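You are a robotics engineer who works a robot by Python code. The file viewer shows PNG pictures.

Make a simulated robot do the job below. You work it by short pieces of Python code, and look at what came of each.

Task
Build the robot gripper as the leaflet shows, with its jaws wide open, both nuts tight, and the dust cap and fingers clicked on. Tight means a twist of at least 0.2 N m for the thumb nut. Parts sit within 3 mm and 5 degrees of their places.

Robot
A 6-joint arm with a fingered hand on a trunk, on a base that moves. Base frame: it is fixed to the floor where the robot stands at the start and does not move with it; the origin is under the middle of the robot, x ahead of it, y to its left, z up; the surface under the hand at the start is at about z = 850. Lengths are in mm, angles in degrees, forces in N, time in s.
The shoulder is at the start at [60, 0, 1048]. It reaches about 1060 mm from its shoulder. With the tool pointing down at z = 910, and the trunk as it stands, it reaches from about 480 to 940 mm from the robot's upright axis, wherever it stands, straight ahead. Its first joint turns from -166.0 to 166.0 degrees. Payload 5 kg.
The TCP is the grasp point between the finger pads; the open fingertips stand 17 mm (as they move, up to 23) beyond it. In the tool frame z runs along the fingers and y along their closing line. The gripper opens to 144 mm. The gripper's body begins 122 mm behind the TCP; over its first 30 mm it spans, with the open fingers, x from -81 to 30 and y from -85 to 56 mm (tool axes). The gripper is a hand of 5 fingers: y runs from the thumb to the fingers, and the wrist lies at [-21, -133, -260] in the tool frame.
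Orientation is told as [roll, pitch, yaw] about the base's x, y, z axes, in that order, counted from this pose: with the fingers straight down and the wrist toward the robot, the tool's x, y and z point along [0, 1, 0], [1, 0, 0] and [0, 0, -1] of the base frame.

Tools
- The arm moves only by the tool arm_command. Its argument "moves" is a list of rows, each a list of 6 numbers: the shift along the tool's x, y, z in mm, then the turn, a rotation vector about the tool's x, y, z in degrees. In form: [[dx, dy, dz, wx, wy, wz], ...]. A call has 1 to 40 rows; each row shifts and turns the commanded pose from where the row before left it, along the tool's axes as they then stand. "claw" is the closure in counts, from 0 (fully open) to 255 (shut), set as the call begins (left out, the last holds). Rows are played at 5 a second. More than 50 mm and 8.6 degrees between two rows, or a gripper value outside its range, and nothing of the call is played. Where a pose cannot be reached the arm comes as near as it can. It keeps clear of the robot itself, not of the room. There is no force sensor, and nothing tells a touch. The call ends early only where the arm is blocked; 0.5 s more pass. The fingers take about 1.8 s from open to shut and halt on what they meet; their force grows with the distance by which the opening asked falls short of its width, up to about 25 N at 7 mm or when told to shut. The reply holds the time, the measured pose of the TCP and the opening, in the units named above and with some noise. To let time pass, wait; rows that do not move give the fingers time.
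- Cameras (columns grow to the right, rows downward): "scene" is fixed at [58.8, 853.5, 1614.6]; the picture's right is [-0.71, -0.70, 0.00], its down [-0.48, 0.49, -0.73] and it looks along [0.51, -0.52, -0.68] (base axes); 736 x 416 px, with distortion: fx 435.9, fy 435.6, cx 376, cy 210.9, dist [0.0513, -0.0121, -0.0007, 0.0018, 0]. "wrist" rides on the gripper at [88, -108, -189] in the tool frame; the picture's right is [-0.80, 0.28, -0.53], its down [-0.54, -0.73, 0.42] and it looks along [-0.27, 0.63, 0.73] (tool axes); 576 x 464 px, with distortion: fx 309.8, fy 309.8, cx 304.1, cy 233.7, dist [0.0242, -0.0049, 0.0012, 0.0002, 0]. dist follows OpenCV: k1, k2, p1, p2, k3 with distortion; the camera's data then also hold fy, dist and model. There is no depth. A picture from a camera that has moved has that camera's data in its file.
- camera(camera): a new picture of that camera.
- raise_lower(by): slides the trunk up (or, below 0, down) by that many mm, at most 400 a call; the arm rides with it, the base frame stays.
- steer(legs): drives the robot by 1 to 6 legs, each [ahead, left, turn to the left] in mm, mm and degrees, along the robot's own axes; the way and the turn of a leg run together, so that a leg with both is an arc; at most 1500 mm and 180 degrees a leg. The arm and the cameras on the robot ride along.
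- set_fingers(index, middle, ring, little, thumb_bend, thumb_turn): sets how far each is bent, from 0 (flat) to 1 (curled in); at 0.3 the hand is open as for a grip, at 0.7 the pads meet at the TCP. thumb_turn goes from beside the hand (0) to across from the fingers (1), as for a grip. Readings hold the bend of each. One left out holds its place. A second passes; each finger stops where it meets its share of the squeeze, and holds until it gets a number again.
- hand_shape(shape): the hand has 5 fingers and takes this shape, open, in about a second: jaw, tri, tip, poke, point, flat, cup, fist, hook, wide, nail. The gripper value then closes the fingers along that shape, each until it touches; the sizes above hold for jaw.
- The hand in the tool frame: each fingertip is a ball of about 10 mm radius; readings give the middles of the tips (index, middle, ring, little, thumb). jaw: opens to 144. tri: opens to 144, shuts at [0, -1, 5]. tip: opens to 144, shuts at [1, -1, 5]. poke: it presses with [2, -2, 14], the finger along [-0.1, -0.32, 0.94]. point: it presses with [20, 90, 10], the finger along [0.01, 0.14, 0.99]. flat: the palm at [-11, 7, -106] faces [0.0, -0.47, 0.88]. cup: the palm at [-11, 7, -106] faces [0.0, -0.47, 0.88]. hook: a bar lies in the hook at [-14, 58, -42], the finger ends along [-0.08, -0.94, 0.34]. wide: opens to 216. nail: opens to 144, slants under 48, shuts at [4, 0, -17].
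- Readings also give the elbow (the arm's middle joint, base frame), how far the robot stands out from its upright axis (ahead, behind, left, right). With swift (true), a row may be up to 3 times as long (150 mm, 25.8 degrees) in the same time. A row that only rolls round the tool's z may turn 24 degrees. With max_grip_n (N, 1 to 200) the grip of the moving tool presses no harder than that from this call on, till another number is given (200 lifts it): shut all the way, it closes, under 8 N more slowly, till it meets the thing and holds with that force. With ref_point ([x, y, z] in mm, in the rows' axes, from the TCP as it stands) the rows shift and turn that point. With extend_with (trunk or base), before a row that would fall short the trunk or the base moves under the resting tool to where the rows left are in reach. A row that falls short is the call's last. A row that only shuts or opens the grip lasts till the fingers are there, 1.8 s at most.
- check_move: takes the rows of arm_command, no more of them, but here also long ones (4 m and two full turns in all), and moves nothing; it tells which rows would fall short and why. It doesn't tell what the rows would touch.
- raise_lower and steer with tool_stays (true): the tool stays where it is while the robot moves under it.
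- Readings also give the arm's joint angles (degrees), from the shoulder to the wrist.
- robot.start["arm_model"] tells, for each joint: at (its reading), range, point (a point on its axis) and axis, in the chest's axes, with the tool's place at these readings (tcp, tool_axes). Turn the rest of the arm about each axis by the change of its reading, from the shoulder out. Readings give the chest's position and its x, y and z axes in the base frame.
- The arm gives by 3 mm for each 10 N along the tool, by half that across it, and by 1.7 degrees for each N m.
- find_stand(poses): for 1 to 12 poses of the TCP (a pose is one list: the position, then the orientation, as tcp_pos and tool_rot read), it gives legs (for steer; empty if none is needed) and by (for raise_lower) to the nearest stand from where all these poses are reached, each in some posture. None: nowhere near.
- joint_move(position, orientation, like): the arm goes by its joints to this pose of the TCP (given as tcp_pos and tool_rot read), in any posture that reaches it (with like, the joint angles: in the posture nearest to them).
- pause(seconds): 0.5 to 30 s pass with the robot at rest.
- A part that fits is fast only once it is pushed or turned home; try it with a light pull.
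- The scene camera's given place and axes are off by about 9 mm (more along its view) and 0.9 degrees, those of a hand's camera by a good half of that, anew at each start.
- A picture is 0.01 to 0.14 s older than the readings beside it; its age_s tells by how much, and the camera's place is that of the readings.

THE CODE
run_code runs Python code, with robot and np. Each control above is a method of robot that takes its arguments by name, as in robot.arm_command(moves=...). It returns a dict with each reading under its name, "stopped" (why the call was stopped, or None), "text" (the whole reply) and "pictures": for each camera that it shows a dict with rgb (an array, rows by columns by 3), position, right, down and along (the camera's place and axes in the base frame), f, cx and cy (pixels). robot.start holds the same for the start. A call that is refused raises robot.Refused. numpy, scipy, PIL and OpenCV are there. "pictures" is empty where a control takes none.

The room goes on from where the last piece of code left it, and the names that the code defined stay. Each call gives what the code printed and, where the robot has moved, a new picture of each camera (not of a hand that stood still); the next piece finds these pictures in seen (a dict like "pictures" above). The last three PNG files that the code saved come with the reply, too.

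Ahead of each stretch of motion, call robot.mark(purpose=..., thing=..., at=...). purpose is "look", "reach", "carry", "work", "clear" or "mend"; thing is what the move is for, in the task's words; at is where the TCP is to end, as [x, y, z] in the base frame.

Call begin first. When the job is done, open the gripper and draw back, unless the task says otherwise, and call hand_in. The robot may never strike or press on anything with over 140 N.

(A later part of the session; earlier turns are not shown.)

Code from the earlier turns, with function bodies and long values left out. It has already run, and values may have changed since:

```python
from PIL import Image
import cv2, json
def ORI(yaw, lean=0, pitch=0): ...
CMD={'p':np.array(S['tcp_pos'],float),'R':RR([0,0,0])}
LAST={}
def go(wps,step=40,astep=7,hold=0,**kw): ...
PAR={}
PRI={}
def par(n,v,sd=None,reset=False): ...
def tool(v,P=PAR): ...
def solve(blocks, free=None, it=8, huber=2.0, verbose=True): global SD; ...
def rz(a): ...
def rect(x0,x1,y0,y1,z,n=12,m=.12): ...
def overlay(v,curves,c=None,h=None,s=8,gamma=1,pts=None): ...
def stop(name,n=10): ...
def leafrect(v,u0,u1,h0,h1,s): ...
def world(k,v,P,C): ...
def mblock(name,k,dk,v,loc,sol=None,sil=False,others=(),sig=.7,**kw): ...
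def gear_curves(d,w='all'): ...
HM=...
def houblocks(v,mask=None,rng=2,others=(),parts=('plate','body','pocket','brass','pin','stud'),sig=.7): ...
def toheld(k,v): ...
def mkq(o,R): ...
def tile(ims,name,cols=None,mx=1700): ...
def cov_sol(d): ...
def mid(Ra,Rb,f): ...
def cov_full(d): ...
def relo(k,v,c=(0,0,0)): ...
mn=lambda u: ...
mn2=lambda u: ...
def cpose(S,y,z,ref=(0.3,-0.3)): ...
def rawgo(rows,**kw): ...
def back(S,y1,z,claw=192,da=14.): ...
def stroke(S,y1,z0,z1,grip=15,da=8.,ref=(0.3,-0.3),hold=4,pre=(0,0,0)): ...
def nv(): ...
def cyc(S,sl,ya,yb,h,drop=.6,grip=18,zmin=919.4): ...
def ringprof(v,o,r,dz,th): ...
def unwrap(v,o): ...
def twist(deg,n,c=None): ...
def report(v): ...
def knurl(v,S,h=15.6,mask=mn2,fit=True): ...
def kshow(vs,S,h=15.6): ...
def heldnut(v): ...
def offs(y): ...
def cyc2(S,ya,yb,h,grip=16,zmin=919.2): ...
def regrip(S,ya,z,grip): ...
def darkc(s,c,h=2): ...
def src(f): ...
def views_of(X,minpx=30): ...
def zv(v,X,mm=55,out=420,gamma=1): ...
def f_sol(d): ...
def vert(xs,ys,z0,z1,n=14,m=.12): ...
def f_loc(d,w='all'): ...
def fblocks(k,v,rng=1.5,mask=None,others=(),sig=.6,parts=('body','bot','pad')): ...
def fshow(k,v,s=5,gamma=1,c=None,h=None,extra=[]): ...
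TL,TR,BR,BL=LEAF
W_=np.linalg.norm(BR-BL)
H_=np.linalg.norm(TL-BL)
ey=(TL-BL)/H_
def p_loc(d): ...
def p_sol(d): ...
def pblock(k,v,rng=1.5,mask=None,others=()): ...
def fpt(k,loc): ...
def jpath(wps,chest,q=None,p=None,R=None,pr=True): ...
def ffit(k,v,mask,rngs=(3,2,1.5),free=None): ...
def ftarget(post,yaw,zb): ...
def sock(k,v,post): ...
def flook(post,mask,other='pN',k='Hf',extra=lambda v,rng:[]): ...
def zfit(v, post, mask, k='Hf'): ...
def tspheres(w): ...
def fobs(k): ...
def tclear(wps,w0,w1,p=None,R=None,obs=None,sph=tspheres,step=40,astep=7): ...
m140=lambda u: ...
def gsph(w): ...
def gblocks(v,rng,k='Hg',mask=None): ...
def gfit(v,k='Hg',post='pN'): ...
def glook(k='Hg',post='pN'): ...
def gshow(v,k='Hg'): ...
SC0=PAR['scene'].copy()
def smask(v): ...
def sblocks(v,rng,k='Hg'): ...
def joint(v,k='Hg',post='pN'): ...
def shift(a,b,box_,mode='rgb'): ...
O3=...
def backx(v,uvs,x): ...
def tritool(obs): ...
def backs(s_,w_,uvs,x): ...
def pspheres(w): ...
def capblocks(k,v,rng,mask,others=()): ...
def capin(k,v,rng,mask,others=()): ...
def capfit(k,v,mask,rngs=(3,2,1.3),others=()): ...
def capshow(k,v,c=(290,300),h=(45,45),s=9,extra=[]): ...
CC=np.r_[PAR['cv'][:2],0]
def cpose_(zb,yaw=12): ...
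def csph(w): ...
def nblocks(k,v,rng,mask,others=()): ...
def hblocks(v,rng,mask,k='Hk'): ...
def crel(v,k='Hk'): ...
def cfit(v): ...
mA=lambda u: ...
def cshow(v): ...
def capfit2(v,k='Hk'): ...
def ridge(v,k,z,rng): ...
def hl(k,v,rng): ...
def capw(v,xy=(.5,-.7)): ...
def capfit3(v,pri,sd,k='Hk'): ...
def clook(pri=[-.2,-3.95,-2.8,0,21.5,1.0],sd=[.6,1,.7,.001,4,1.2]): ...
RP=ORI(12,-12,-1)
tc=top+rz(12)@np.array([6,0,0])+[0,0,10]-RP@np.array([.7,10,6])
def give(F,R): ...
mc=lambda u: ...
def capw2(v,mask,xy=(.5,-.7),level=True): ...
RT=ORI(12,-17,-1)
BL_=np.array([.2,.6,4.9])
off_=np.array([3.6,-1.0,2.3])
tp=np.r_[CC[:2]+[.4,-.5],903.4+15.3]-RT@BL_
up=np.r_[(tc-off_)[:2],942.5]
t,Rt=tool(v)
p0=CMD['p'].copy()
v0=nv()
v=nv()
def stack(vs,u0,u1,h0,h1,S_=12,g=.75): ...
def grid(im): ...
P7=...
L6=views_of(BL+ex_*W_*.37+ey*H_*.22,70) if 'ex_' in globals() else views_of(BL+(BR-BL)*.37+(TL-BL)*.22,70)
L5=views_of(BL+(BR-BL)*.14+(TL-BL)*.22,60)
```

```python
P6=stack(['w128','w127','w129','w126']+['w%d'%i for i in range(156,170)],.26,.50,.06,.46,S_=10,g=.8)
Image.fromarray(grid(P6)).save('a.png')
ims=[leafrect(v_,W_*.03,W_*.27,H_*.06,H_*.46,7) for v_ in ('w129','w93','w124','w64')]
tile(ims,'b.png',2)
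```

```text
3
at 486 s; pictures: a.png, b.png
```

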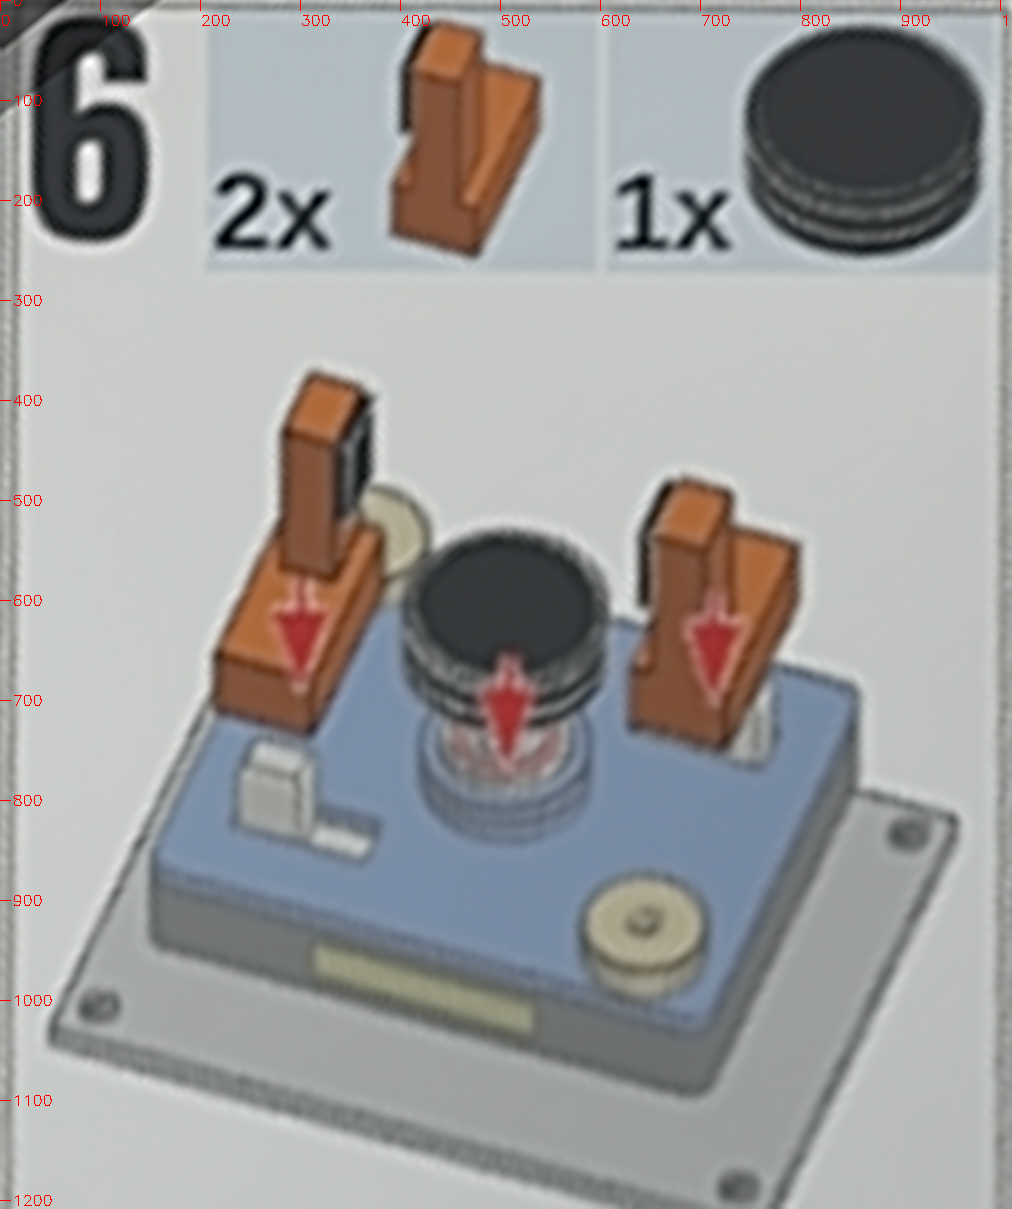

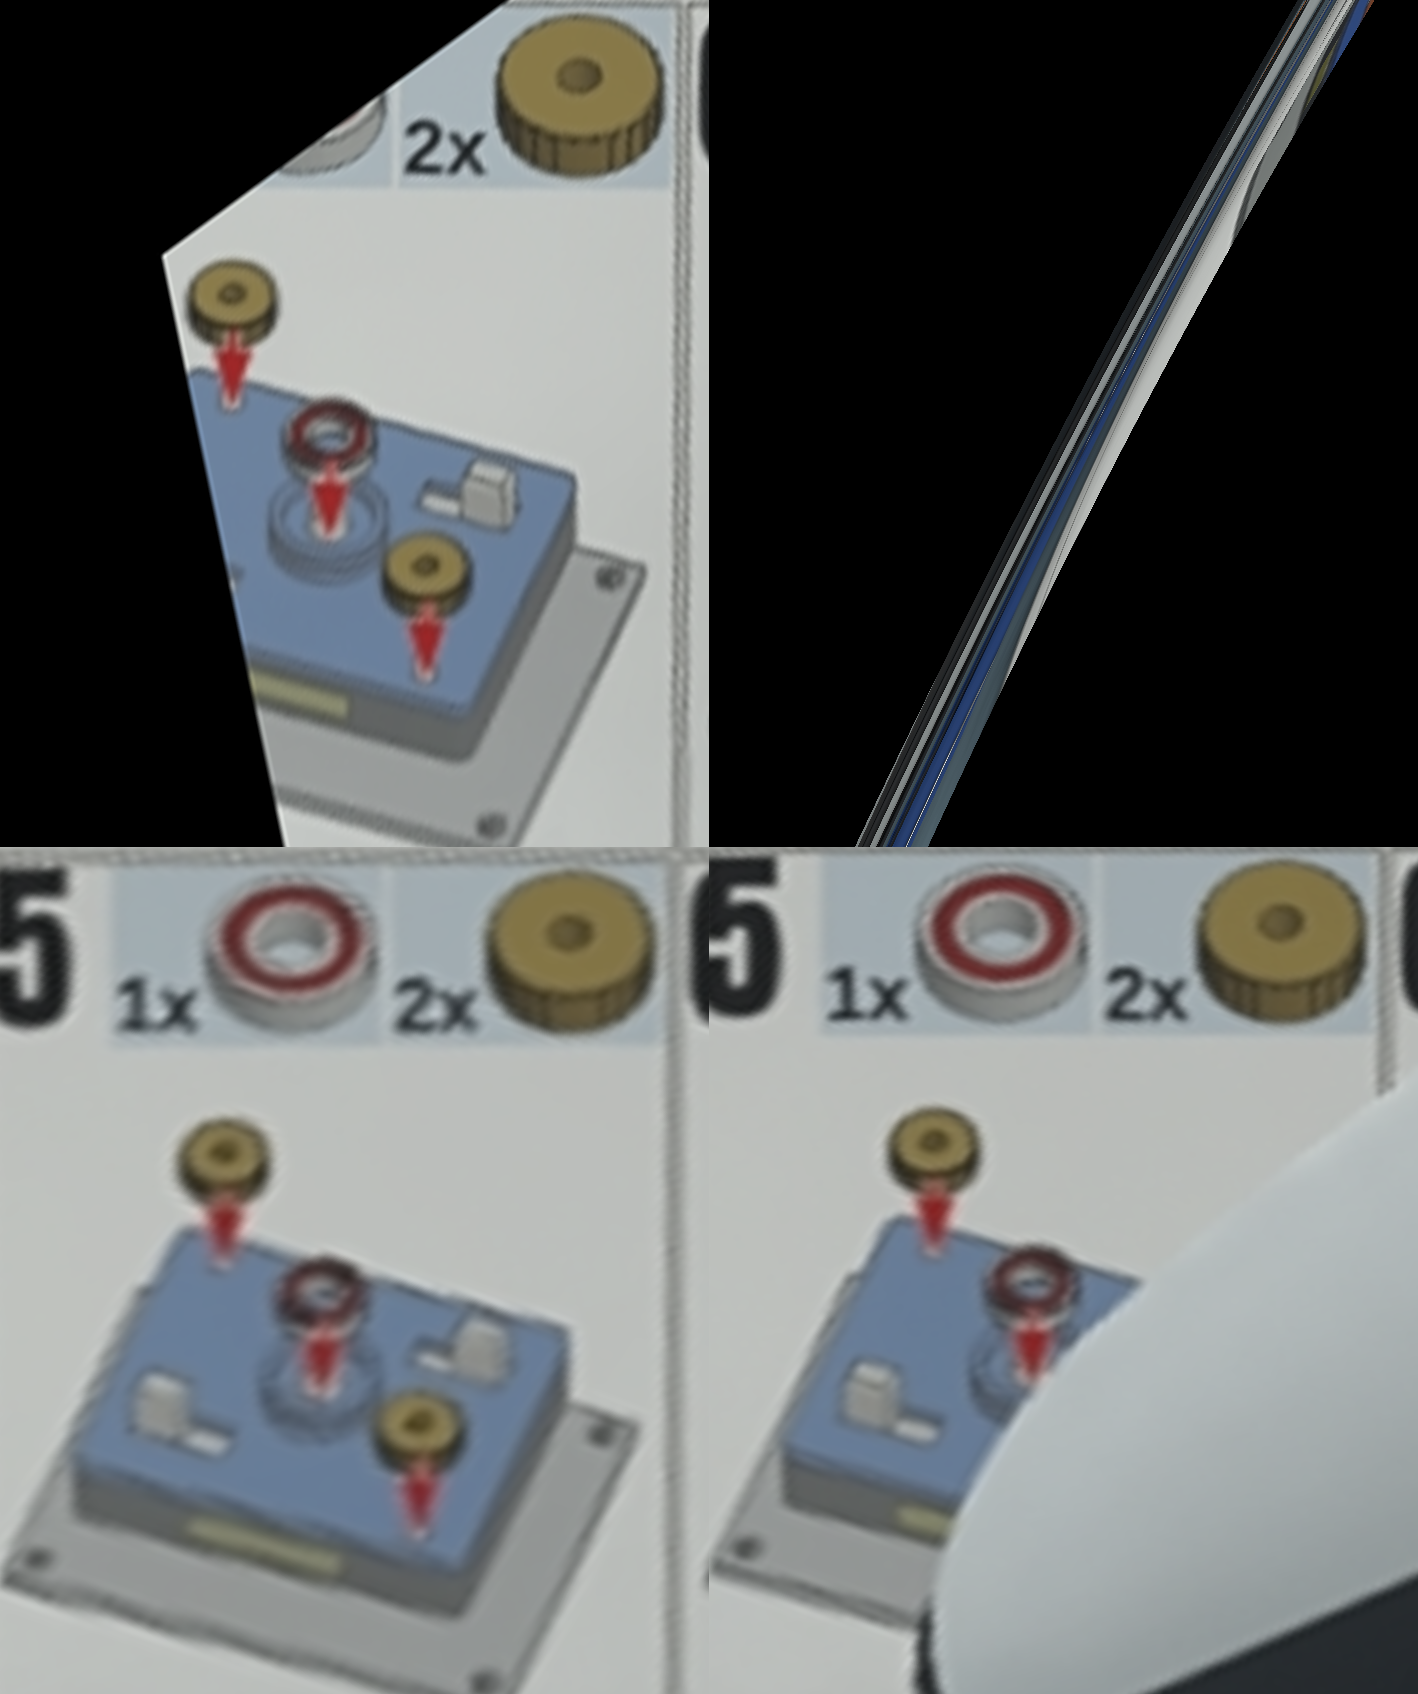

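```python
robot.mark(purpose='mend',thing='dust cap',at=[492.0,473.7,938.0])
p0=CMD['p'].copy()
go([(p0+[0,0,8.5],None,3)],hold=1,max_grip_n=12)
o,R_=toheld('CP','w168'); 
capw2('w168',HM['c1']); o,R_=toheld('CP','w168'); q=mkq(o,R_); q[3]=0; print(q.round(2)); PAR['Hk'][:]=q; HKP=q.copy()
CAPX=[286,284,318]
v=clook(pri=HKP,sd=[.6,1,.7,.001,3,1.2])
```

```text
t 487.0 stop None tcp [487.6, 475.7, 938.6] [-16.9, -0.9, 12.0] cmd [487.7 474.8 935.6] [-17.  -1.  12.] w 36.6 J [-60.6, 21.7, 0.0, 83.3, -64.2, 76.9, 36.6]
w168 cap top over cover 20.3 lean [-0. -0.] finger A (ref) bottom 4.87
[-0.35 -1.97  0.6   0.   16.83  0.63]
w170 t [489.01 474.98 937.62] [-16.96  -0.9   12.02] read-cmd [-0.1  0.9  3. ] cam-cmd [1.6 0.6 3. ] tips [0.3, 29.3, 5.3] [-0.2, -29.5, 4.3]
d [ 2.07 -0.87 -0.53  0.12  0.18  0.  ] tool [491.08 474.11 937.09]
  in tool axes: fit-cmd [-1.72  3.17 -0.96] yaw lag [0.19 0.25 0.02] tips [0.3, 29.3, 5.3] [-0.2, -29.5, 4.3]
[-1.07 -2.83  0.46  0.   16.8   0.41] [0.3  0.18 0.46 0.   0.31 0.41]
w170 cap bottom centre - boss (base axes) [-1.2  -1.83] height over cover 21.04 lean [-0.3 -0.1]
at 487 s; pictures: scene, wrist, a.png
```

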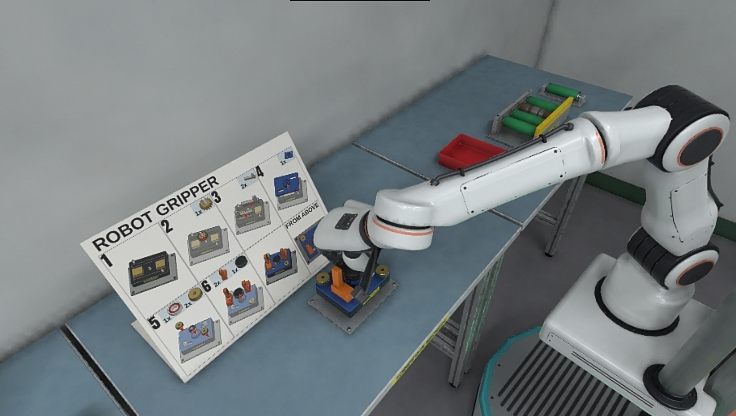

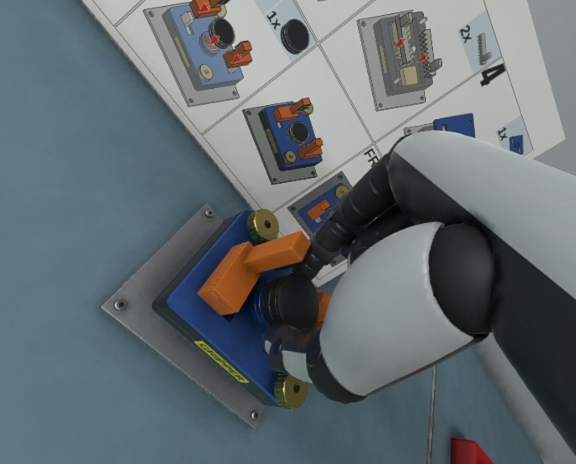

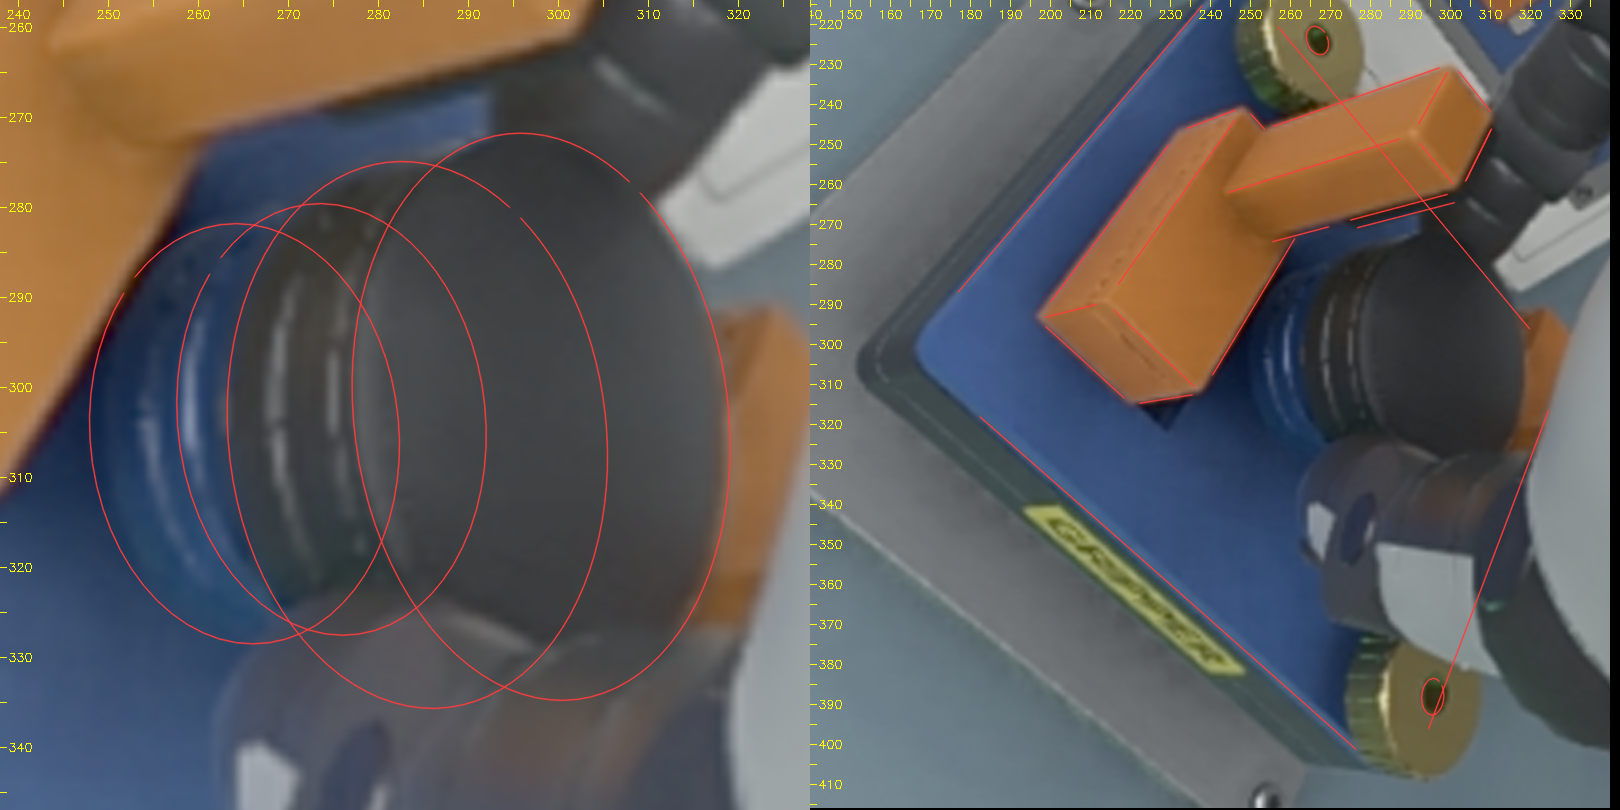

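```python
HKP=PAR['Hk'].copy(); p0=CMD['p'].copy()
robot.mark(purpose='mend',thing='dust cap',at=[492.8,475.3,922.5])
go([(p0+[.9,1.1,-4],None,5),(p0+[.9,1.1,-8],None,2)],hold=1)
v=clook(pri=HKP,sd=[.5,.8,.5,.001,3,1.2])
```

```text
t 487.9 stop None tcp [489.7, 477.8, 929.4] [-17.0, -0.9, 11.9] cmd [488.6 475.9 927.6] [-17.  -1.  12.] w 36.6 J [-60.5, 22.2, 0.0, 83.7, -64.2, 76.1, 37.4]
w171 t [490.66 476.48 929.08] [-17.03  -0.88  12.01] read-cmd [1.1 1.9 1.8] cam-cmd [2.7 0.7 2.6] tips [0.3, 29.3, 5.3] [-0.2, -29.5, 4.3]
d [ 1.52 -1.54 -0.56  0.14  0.24 -0.01] tool [492.18 474.94 928.53]
  in tool axes: fit-cmd [-1.85  3.3  -0.33] yaw lag [0.16 0.33 0.  ] tips [0.3, 29.3, 5.3] [-0.2, -29.5, 4.3]
[-1.16 -2.78  0.52 -0.   16.11  1.95] [0.24 0.15 0.37 0.   0.3  0.4 ]
w171 cap bottom centre - boss (base axes) [-0.55 -1.22] height over cover 12.52 lean [1.1 1. ]
at 488 s; pictures: scene, wrist, a.png
```

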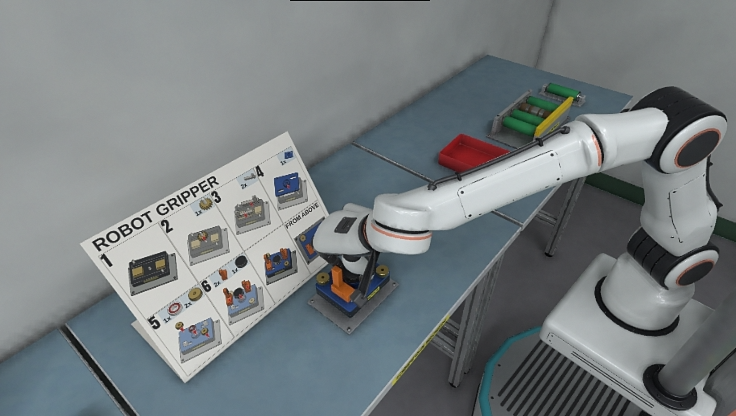

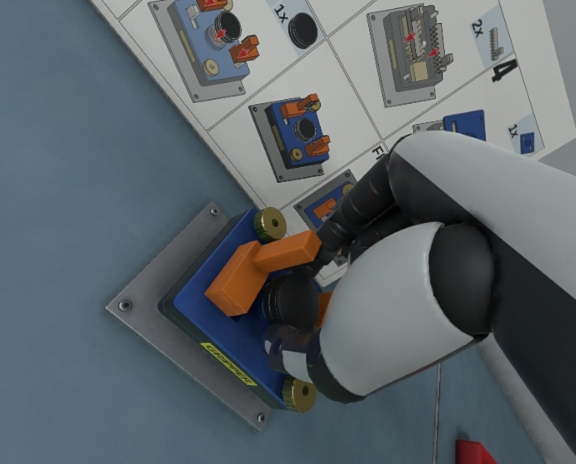

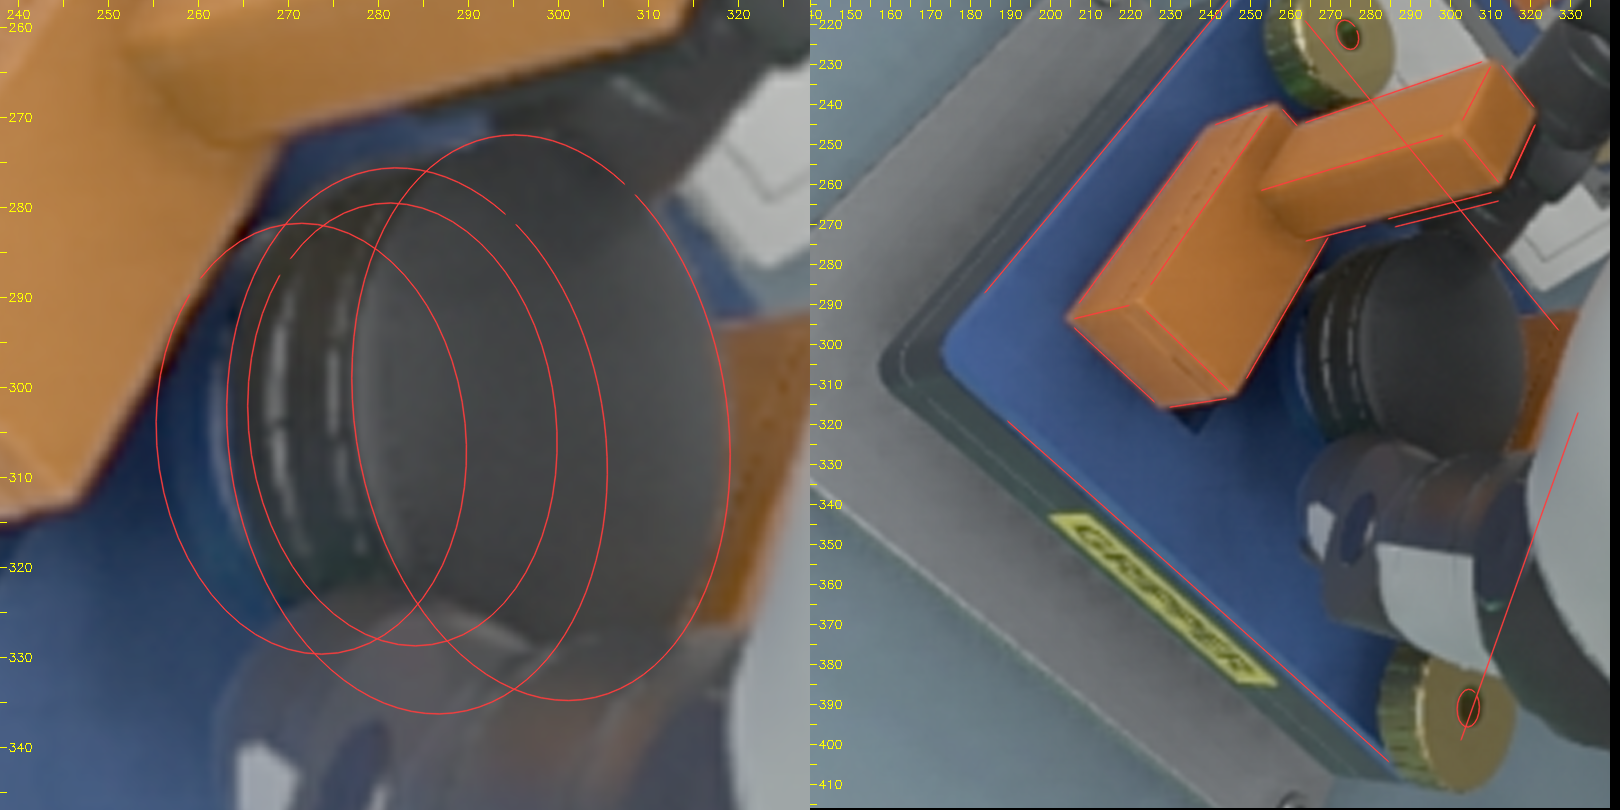

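```python
def clook2(mask=None):
    mask=mask or HM['c1']; v=nv(); stop(v); pv='w%d'%(int(v[1:])-1); PAR['d_'+v][:]=PAR['d_'+pv]
    for rng in (3,2,1.5): solve(hblocks(v,rng,mask,None),free=['d_'+v],it=4,verbose=False)
    print('tool',tool(v)[0].round(2),'fit-cmd',(tool(v)[0]-CMD['p']).round(2)); capw2(v,mask); return v
p0=CMD['p'].copy(); R_=CMD['R']
go([(p0+[.8,.6,-.3],None,2),(p0+[.8,.6,-6.5],None,1.6)],hold=1)
va=clook2(); capfit3(va,HKP,[.5,.8,.5,.001,3,1.2])
p0=CMD['p'].copy()
go([(p0+give(9,R_),None,1.4)],hold=1,max_grip_n=25)
vb=clook2()
tile([capshow('CP',v_,c=(288,303),h=(45,45),s=9) for v_ in (va,vb)],'a.png')
```

```text
t 489.3 stop None tcp [490.9, 479.0, 925.0] [-17.0, -1.0, 11.9] cmd [489.4 476.5 921.1] [-17.  -1.  12.] w 36.1 J [-60.5, 22.7, 0.0, 83.9, -64.2, 75.4, 38.2]
w172 t [491.66 477.39 923.71] [-17.08  -1.01  11.93] read-cmd [1.5 2.5 3.9] cam-cmd [2.9 1.1 3.9] tips [0.3, 29.3, 5.3] [0.2, -30.7, 4.1]
tool [493.17 476.23 922.73] fit-cmd [ 3.76 -0.26  1.6 ]
w172 cap top over cover 21.14 lean [-0.  0.] finger A (ref) bottom 4.77
[-1.1  -3.55  0.81  0.   16.55  0.72] [0.24 0.19 0.39 0.   0.33 0.49]
w172 cap bottom centre - boss (base axes) [ 0.92 -0.39] height over cover 7.22 lean [-0.2  0.3]
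t 490.0 stop None tcp [490.8, 478.0, 924.5] [-16.9, -0.9, 11.9] cmd [489.5 476.1 918.5] [-17.  -1.  12.] w 36.5 J [-60.5, 22.7, 0.0, 84.0, -64.2, 75.3, 38.4]
w173 t [491.49 476.99 921.9 ] [-16.98  -0.85  12.05] read-cmd [1.3 1.9 6. ] cam-cmd [2.2 1.6 4.1] tips [0.7, 28.2, 6.0] [-0.4, -28.9, 4.3]
tool [493.27 476.35 922.07] fit-cmd [3.76 0.22 3.52]
w173 cap top over cover 21.33 lean [0. 0.] finger A (ref) bottom 5.01
at 490 s; pictures: scene, wrist, a.png
```

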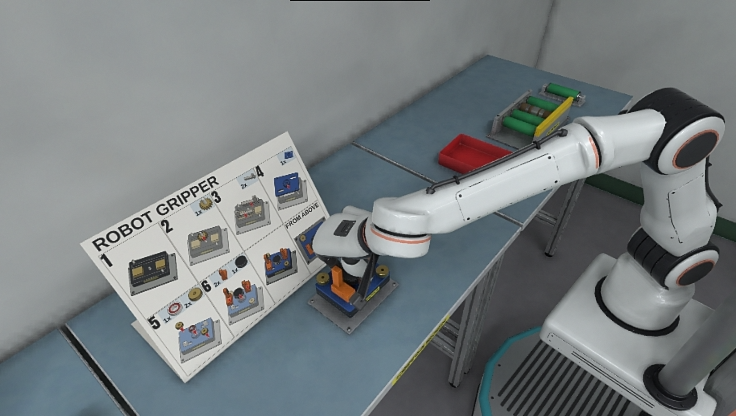

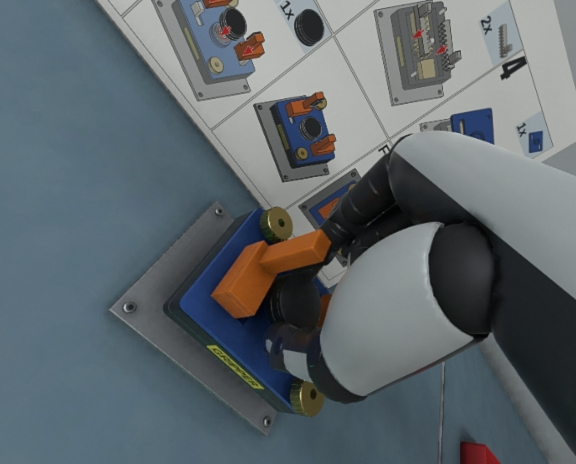

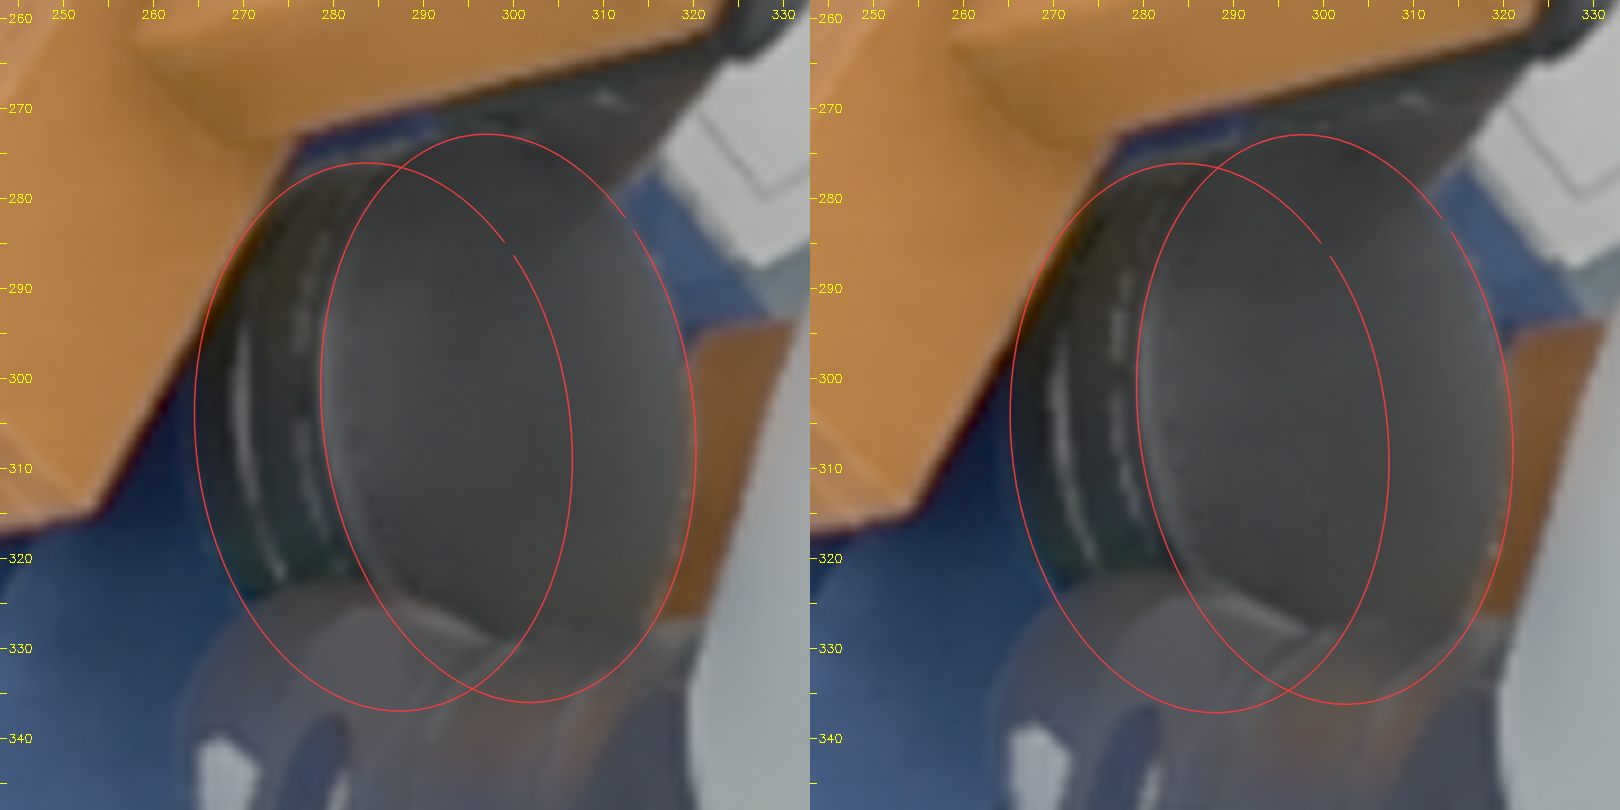

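```python
def relh(v): 
    import io,contextlib
    b=io.StringIO()
    with contextlib.redirect_stdout(b): capw2(v,HM['c1'])
    s_=b.getvalue().split(); return float(s_[5])-float(s_[-1])
vs=[]
for F in (9,8,7):
    p0=CMD['p'].copy(); go([(p0+give(F,R_),None,1.4)],hold=1)
    v=clook2(); vs.append(v); h=relh(v); print('  relative height',round(h,2))
    if h<15.65: break
tile([capshow('CP',v_,c=(288,303),h=(45,45),s=9) for v_ in (vs[0],vs[-1])],'a.png')
```

```text
t 490.8 stop None tcp [489.9, 479.7, 923.1] [-16.9, -1.0, 12.0] cmd [489.6 475.8 916. ] [-17.  -1.  12.] w 36.5 J [-60.5, 22.7, 0.0, 84.2, -64.3, 75.0, 38.7]
w174 t [491.21 477.41 920.95] [-16.98  -1.07  12.1 ] read-cmd [0.3 3.9 7.1] cam-cmd [2.1 1.9 7.8] tips [0.7, 28.2, 6.0] [-0.4, -28.9, 4.3]
tool [493.28 476.26 921.31] fit-cmd [3.67 0.5  5.34]
w174 cap top over cover 21.1 lean [-0.  0.] finger A (ref) bottom 4.88
  relative height 16.22
t 491.5 stop None tcp [490.1, 478.6, 922.6] [-16.9, -1.1, 12.0] cmd [489.7 475.4 913.7] [-17.  -1.  12.] w 36.4 J [-60.6, 22.8, 0.0, 84.3, -64.3, 75.0, 38.8]
w175 t [491.07 476.89 919.32] [-16.95  -1.07  12.  ] read-cmd [0.4 3.2 8.9] cam-cmd [1.3 2.1 8. ] tips [0.7, 28.2, 6.0] [-0.4, -28.9, 4.3]
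tool [492.91 476.26 920.17] fit-cmd [3.21 0.82 6.5 ]
w175 cap top over cover 20.15 lean [-0. -0.] finger A (ref) bottom 4.91
  relative height 15.24
at 491 s; pictures: scene, wrist, a.png
```

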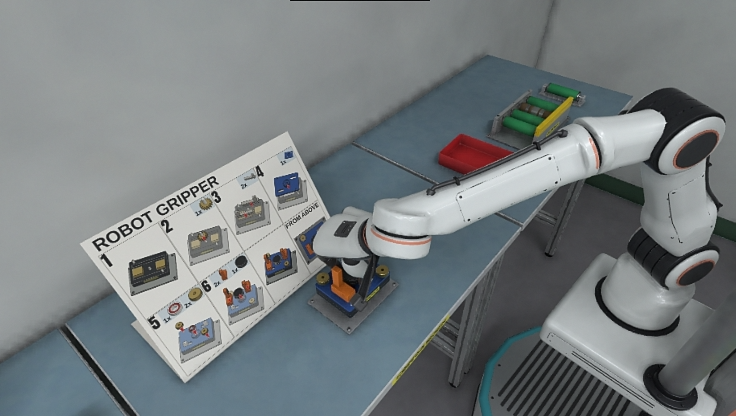

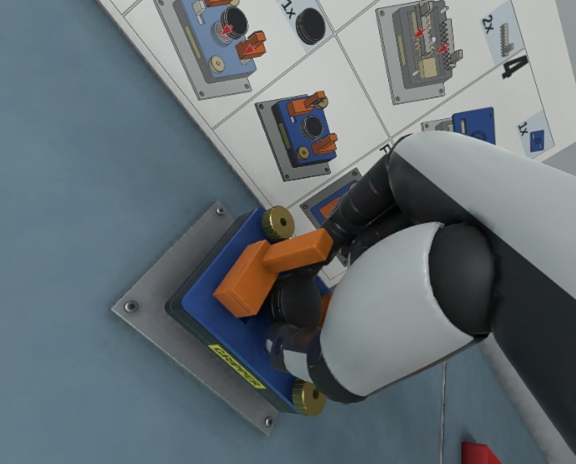

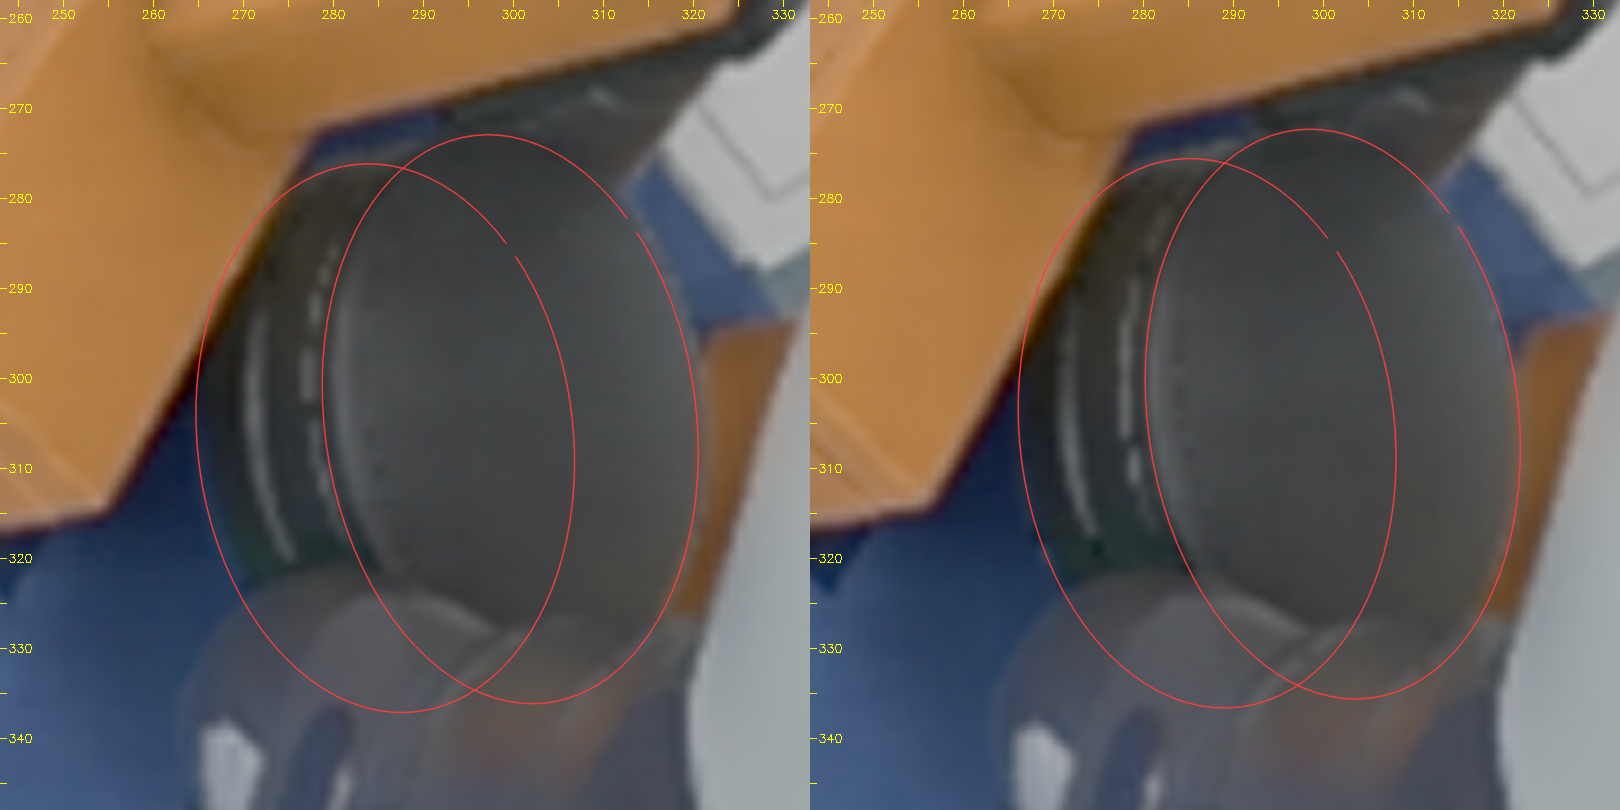

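```python
robot.mark(purpose='work',thing='dust cap',at=[493.0,475.8,925.5])
p0=CMD['p'].copy(); base=np.array([489.4,476.2,918.5])
go([(base,None,2.5)])
go([],hold=2,max_grip_n=1.5)
va=clook2()
go([(base+[0,0,6],None,1.2)],hold=1)
v=nv(); stop(v); PAR['d_'+v][:]=PAR['d_w171']
for rng in (3,2,1.5): solve(hblocks(v,rng,HM['c1'],None),free=['d_'+v],it=4,verbose=False)
print('tool',tool(v)[0].round(2),'fit-cmd',(tool(v)[0]-CMD['p']).round(2)); capw2(v,HM['c1'])
PAR['CP'][2]=903.4+20.2
tile([capshow('CP',v_,c=(288,303),h=(45,45),s=9) for v_ in (va,v)],'a.png')
```

```text
t 492.0 stop None tcp [489.9, 479.0, 924.1] [-17.0, -0.8, 12.0] cmd [489.4 476.2 918.5] [-17.  -1.  12.] w 35.7 J [-60.6, 22.7, 0.0, 84.1, -64.3, 75.2, 38.5]
t 492.9 stop None tcp [490.3, 479.1, 924.4] [-16.9, -1.0, 12.1] cmd [489.4 476.2 918.5] [-17.  -1.  12.] w 35.0 J [-60.5, 22.7, 0.0, 84.1, -64.2, 75.1, 38.4]
w176 t [491.17 477.26 921.97] [-17.04  -0.96  12.12] read-cmd [0.9 2.9 5.9] cam-cmd [2.  1.2 4.5] tips [0.3, 29.0, 5.2] [-0.7, -29.5, 5.5]
tool [493.23 476.27 921.27] fit-cmd [3.83 0.07 2.77]
w176 cap top over cover 20.26 lean [-0.  0.] finger A (ref) bottom 4.9
t 494.3 stop None tcp [490.4, 477.9, 926.8] [-16.9, -0.9, 12.0] cmd [489.4 476.2 924.5] [-17.  -1.  12.] w 35.1 J [-60.5, 22.5, 0.0, 83.8, -64.1, 75.6, 37.9]
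w177 t [491.39 476.84 926.18] [-16.97  -0.8   12.07] read-cmd [1.  1.7 2.3] cam-cmd [2.6 1.1 2.7] tips [0.1, 30.2, 6.1] [0.0, -31.0, 4.6]
tool [493.38 475.88 924.46] fit-cmd [ 3.98 -0.32 -0.04]
w177 cap top over cover 20.29 lean [-0.  0.] finger A (ref) bottom 4.84
at 494 s; pictures: scene, wrist, a.png
```

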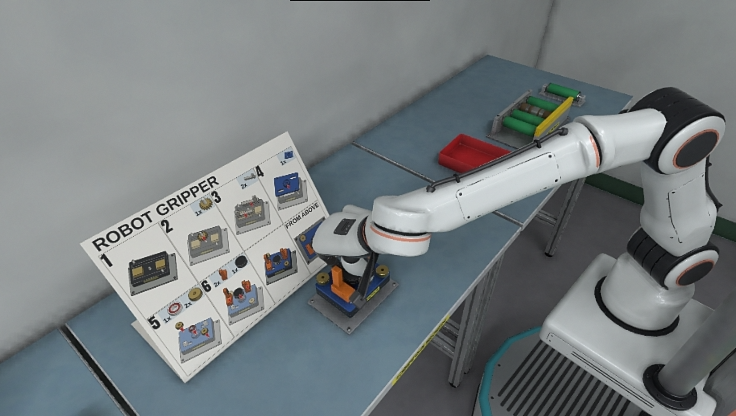

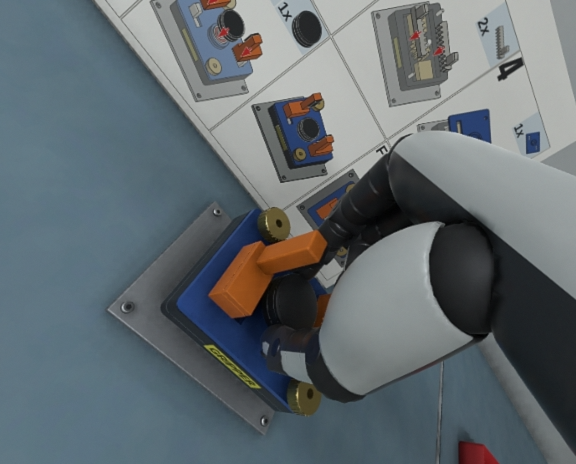

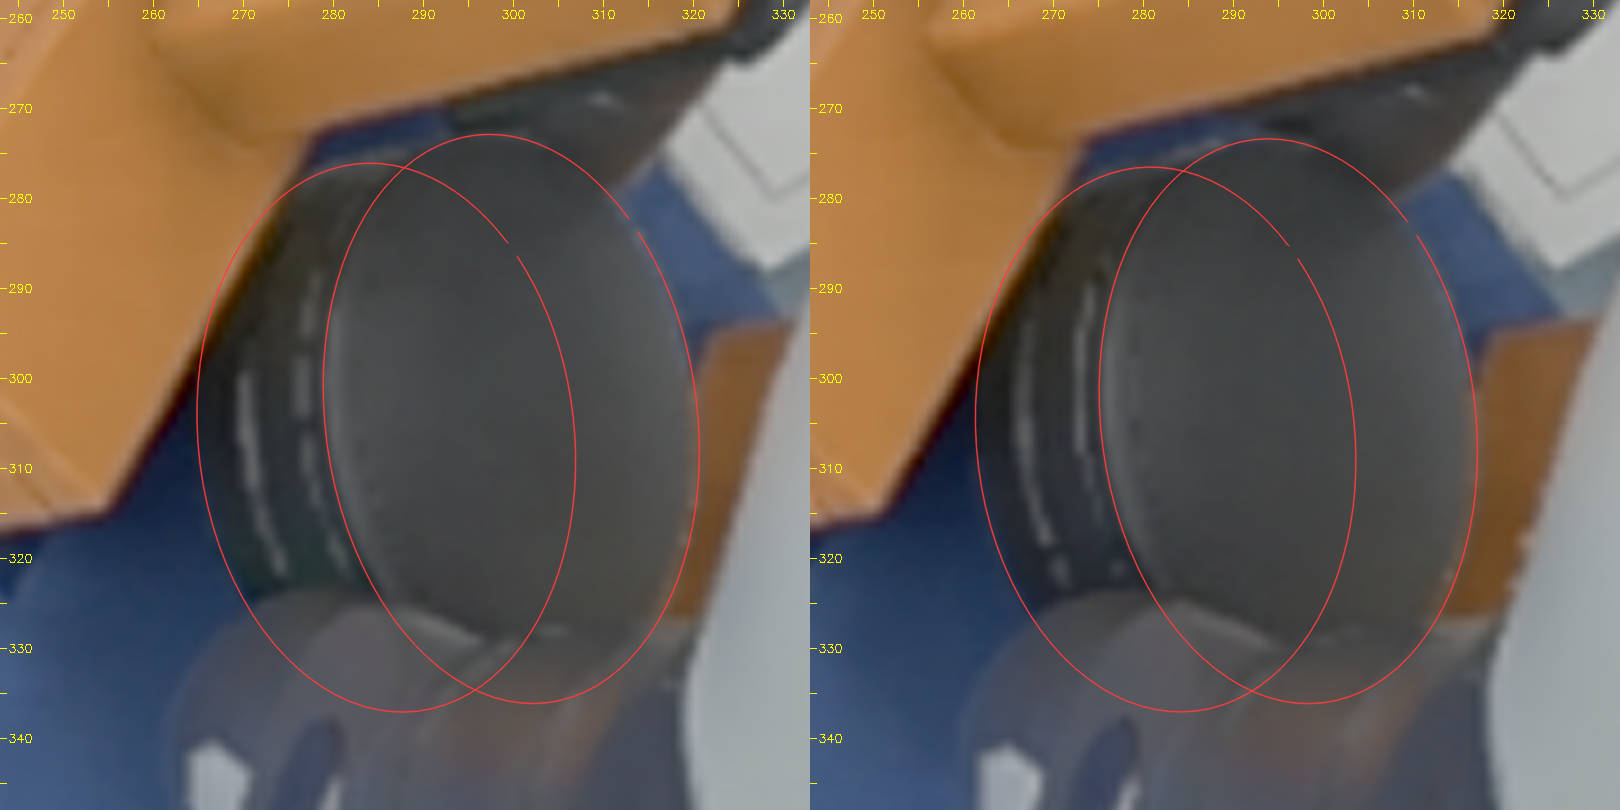

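```python
p0=CMD['p'].copy(); Rc=CMD['R'].copy(); RE=ORI(20,-6,0)
W7=[(p0+[0,0,12],Rc,12),(p0+[0,1,50],Rc,38),(np.array([486,480,1012.]),mid(Rc,RE,.5),40),(np.array([462,468,1050.]),RE,40)]
tclear(W7,54,54,obs=O3,sph=pspheres); jpath(W7,948)
robot.mark(purpose='clear',thing='dust cap',at=[462,468,1050])
go([],hold=2,claw=156,max_grip_n=25)
v=clook2(HM['c0'])
```

```text
6 rows {'leaf': (74.3, 0, 0), 'Bb': (25.8, 0, 0), 'Bu': (14.9, 16, 0), 'Ab': (22.2, 6, 0), 'Au': (18.5, 11, 0), 'S2': (15.3, 1, 0), 'S1': (21.2, 5, 0)}
err 0.0 end [-57.   9.   0.  83. -50.  73.  23.] min|q5| 73.0 maxstep [1. 4. 0. 2. 4. 2. 3.]
t 495.9 stop None tcp [490.9, 478.2, 928.1] [-17.0, -0.7, 12.1] cmd [489.4 476.2 924.5] [-17.  -1.  12.] w 58.2 J [-60.5, 22.6, 0.0, 83.7, -64.2, 75.8, 37.8]
w178 t [491.73 477.11 926.79] [-16.95  -0.85  11.93] read-cmd [1.5 2.  3.6] cam-cmd [3.1 1.6 3.3] tips [0.1, 38.3, 4.9] [0.5, -40.3, 3.4]
tool [493.2  476.13 925.6 ] fit-cmd [ 3.8  -0.07  1.1 ]
w178 cap top over cover 20.1 lean [-0. -0.] finger A (ref) bottom 4.86
at 496 s; pictures: scene, wrist
```

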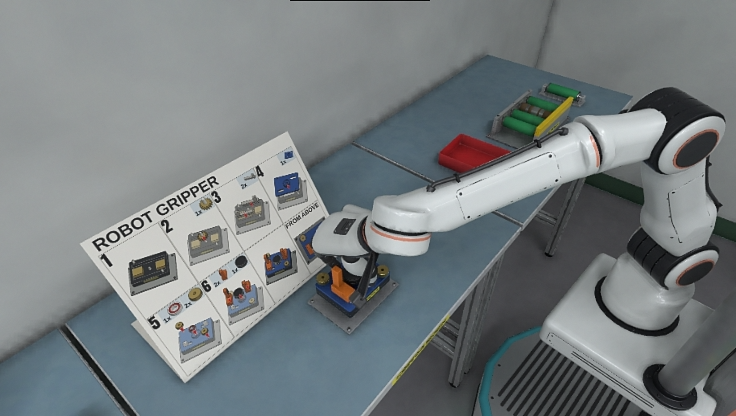

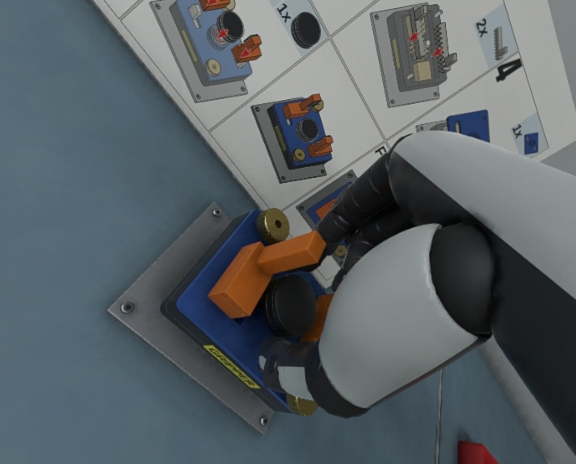

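```python
PAR['scene'][:]=SC0; PRI['scene']=(SC0.copy(),np.array([1,1,1,.05,.05,.05]))
par('FB',PAR['FB'].copy(),[3,3,3,3],reset=True); par('FA',PAR['FA'].copy(),[3,3,3,3],reset=True)
oA=[('FA',f_sol(PAR['fd']))]
mB_low=lambda u:u[1]>405 and u[0]>240
VB_=[('w140',m140,()),('w141',lambda u:u[0]<100,()),('w142',lambda u:u[0]<110,()),('w144',mB_low,()),('w145',mB_low,()),('w147',mB_low,()),('w148',mB_low,())]
for v_ in ('w141','w142'):
    for rng in (3,2,1.5):
        m_=lambda u:u[0]<200 and u[1]>120
        B=houblocks(v_,m_,rng,[('cv',cov_full(PAR['covd'])),('FB',f_sol(PAR['fd']))],('plate',))+[mblock('cp','cv','covd',v_,lambda d:rect(-d[0],d[0],-d[1],d[1],0,60,.07),cov_sol,mode='rgb',rng=rng,mask=m_,sig=.7,thr=4,others=[('FB',f_sol(PAR['fd']))])]+fblocks('fA',v_,rng,HM['tri'])
        solve(B,free=['d_'+v_],it=4,verbose=False)
for rng in (4,2.5,1.5):
    B=sum([fblocks('FB',v_,rng,m_) for v_,m_,_ in VB_],[]); solve(B,free=['FB'],it=4,verbose=False)
print('B',relo('FB','w140')[0],PAR['FB'].round(2),'bottom over cover',round(PAR['FB'][2]-903.4,2),SD['FB'].round(2))
tile([fshow('FB',v_,4,gamma=.8) for v_ in ('w140','w141','w142','w147')],'a.png',4)
# scene: same edges on both fingers
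for s_ in ('s153','s154','s155'):
    out=[]
    for k in ('FA','FB'):
        keep=PAR[k].copy(); pri=PRI[k]; Rh_=rz(-85.9)
        def f(P,k=k): return np.r_[(Rh_.T@(P[k][:3]-PAR['hou'][:3]))[1]/.02,((P[k][3]+85.9+90)%180-90)/.3]
        for rng in (1.5,1.2): solve([mblock(k+'s',k,'fd',s_,lambda d:f_loc(d,'body')+f_loc(d,'bot')+f_loc(d,'pad'),f_sol,sil=True,mode='rgb',rng=rng,thr=5,sig=.4),('c',[k],f)],free=[k],it=4,verbose=False)
        out.append((k,relo(k,s_)[0].tolist())); PAR[k][:]=keep
    print(s_,out)
Image.fromarray(overlay('s154',world('FA','s154',PAR,f_loc(PAR['fd']))+world('FB','s154',PAR,f_loc(PAR['fd'])),s=14)).save('b.png')
```

```text
B [39.81  0.5   9.18] [495.18 433.55 908.56  94.32] bottom over cover 5.16 [0.03 0.03 0.1  0.09]
s153 [('FA', [-43.27, -0.0, 11.85]), ('FB', [39.69, 0.0, 11.22])]
s154 [('FA', [-43.26, -0.0, 11.85]), ('FB', [39.69, 0.0, 11.24])]
s155 [('FA', [-43.26, -0.0, 11.85]), ('FB', [39.71, 0.0, 11.21])]
at 496 s; pictures: a.png, b.png
```

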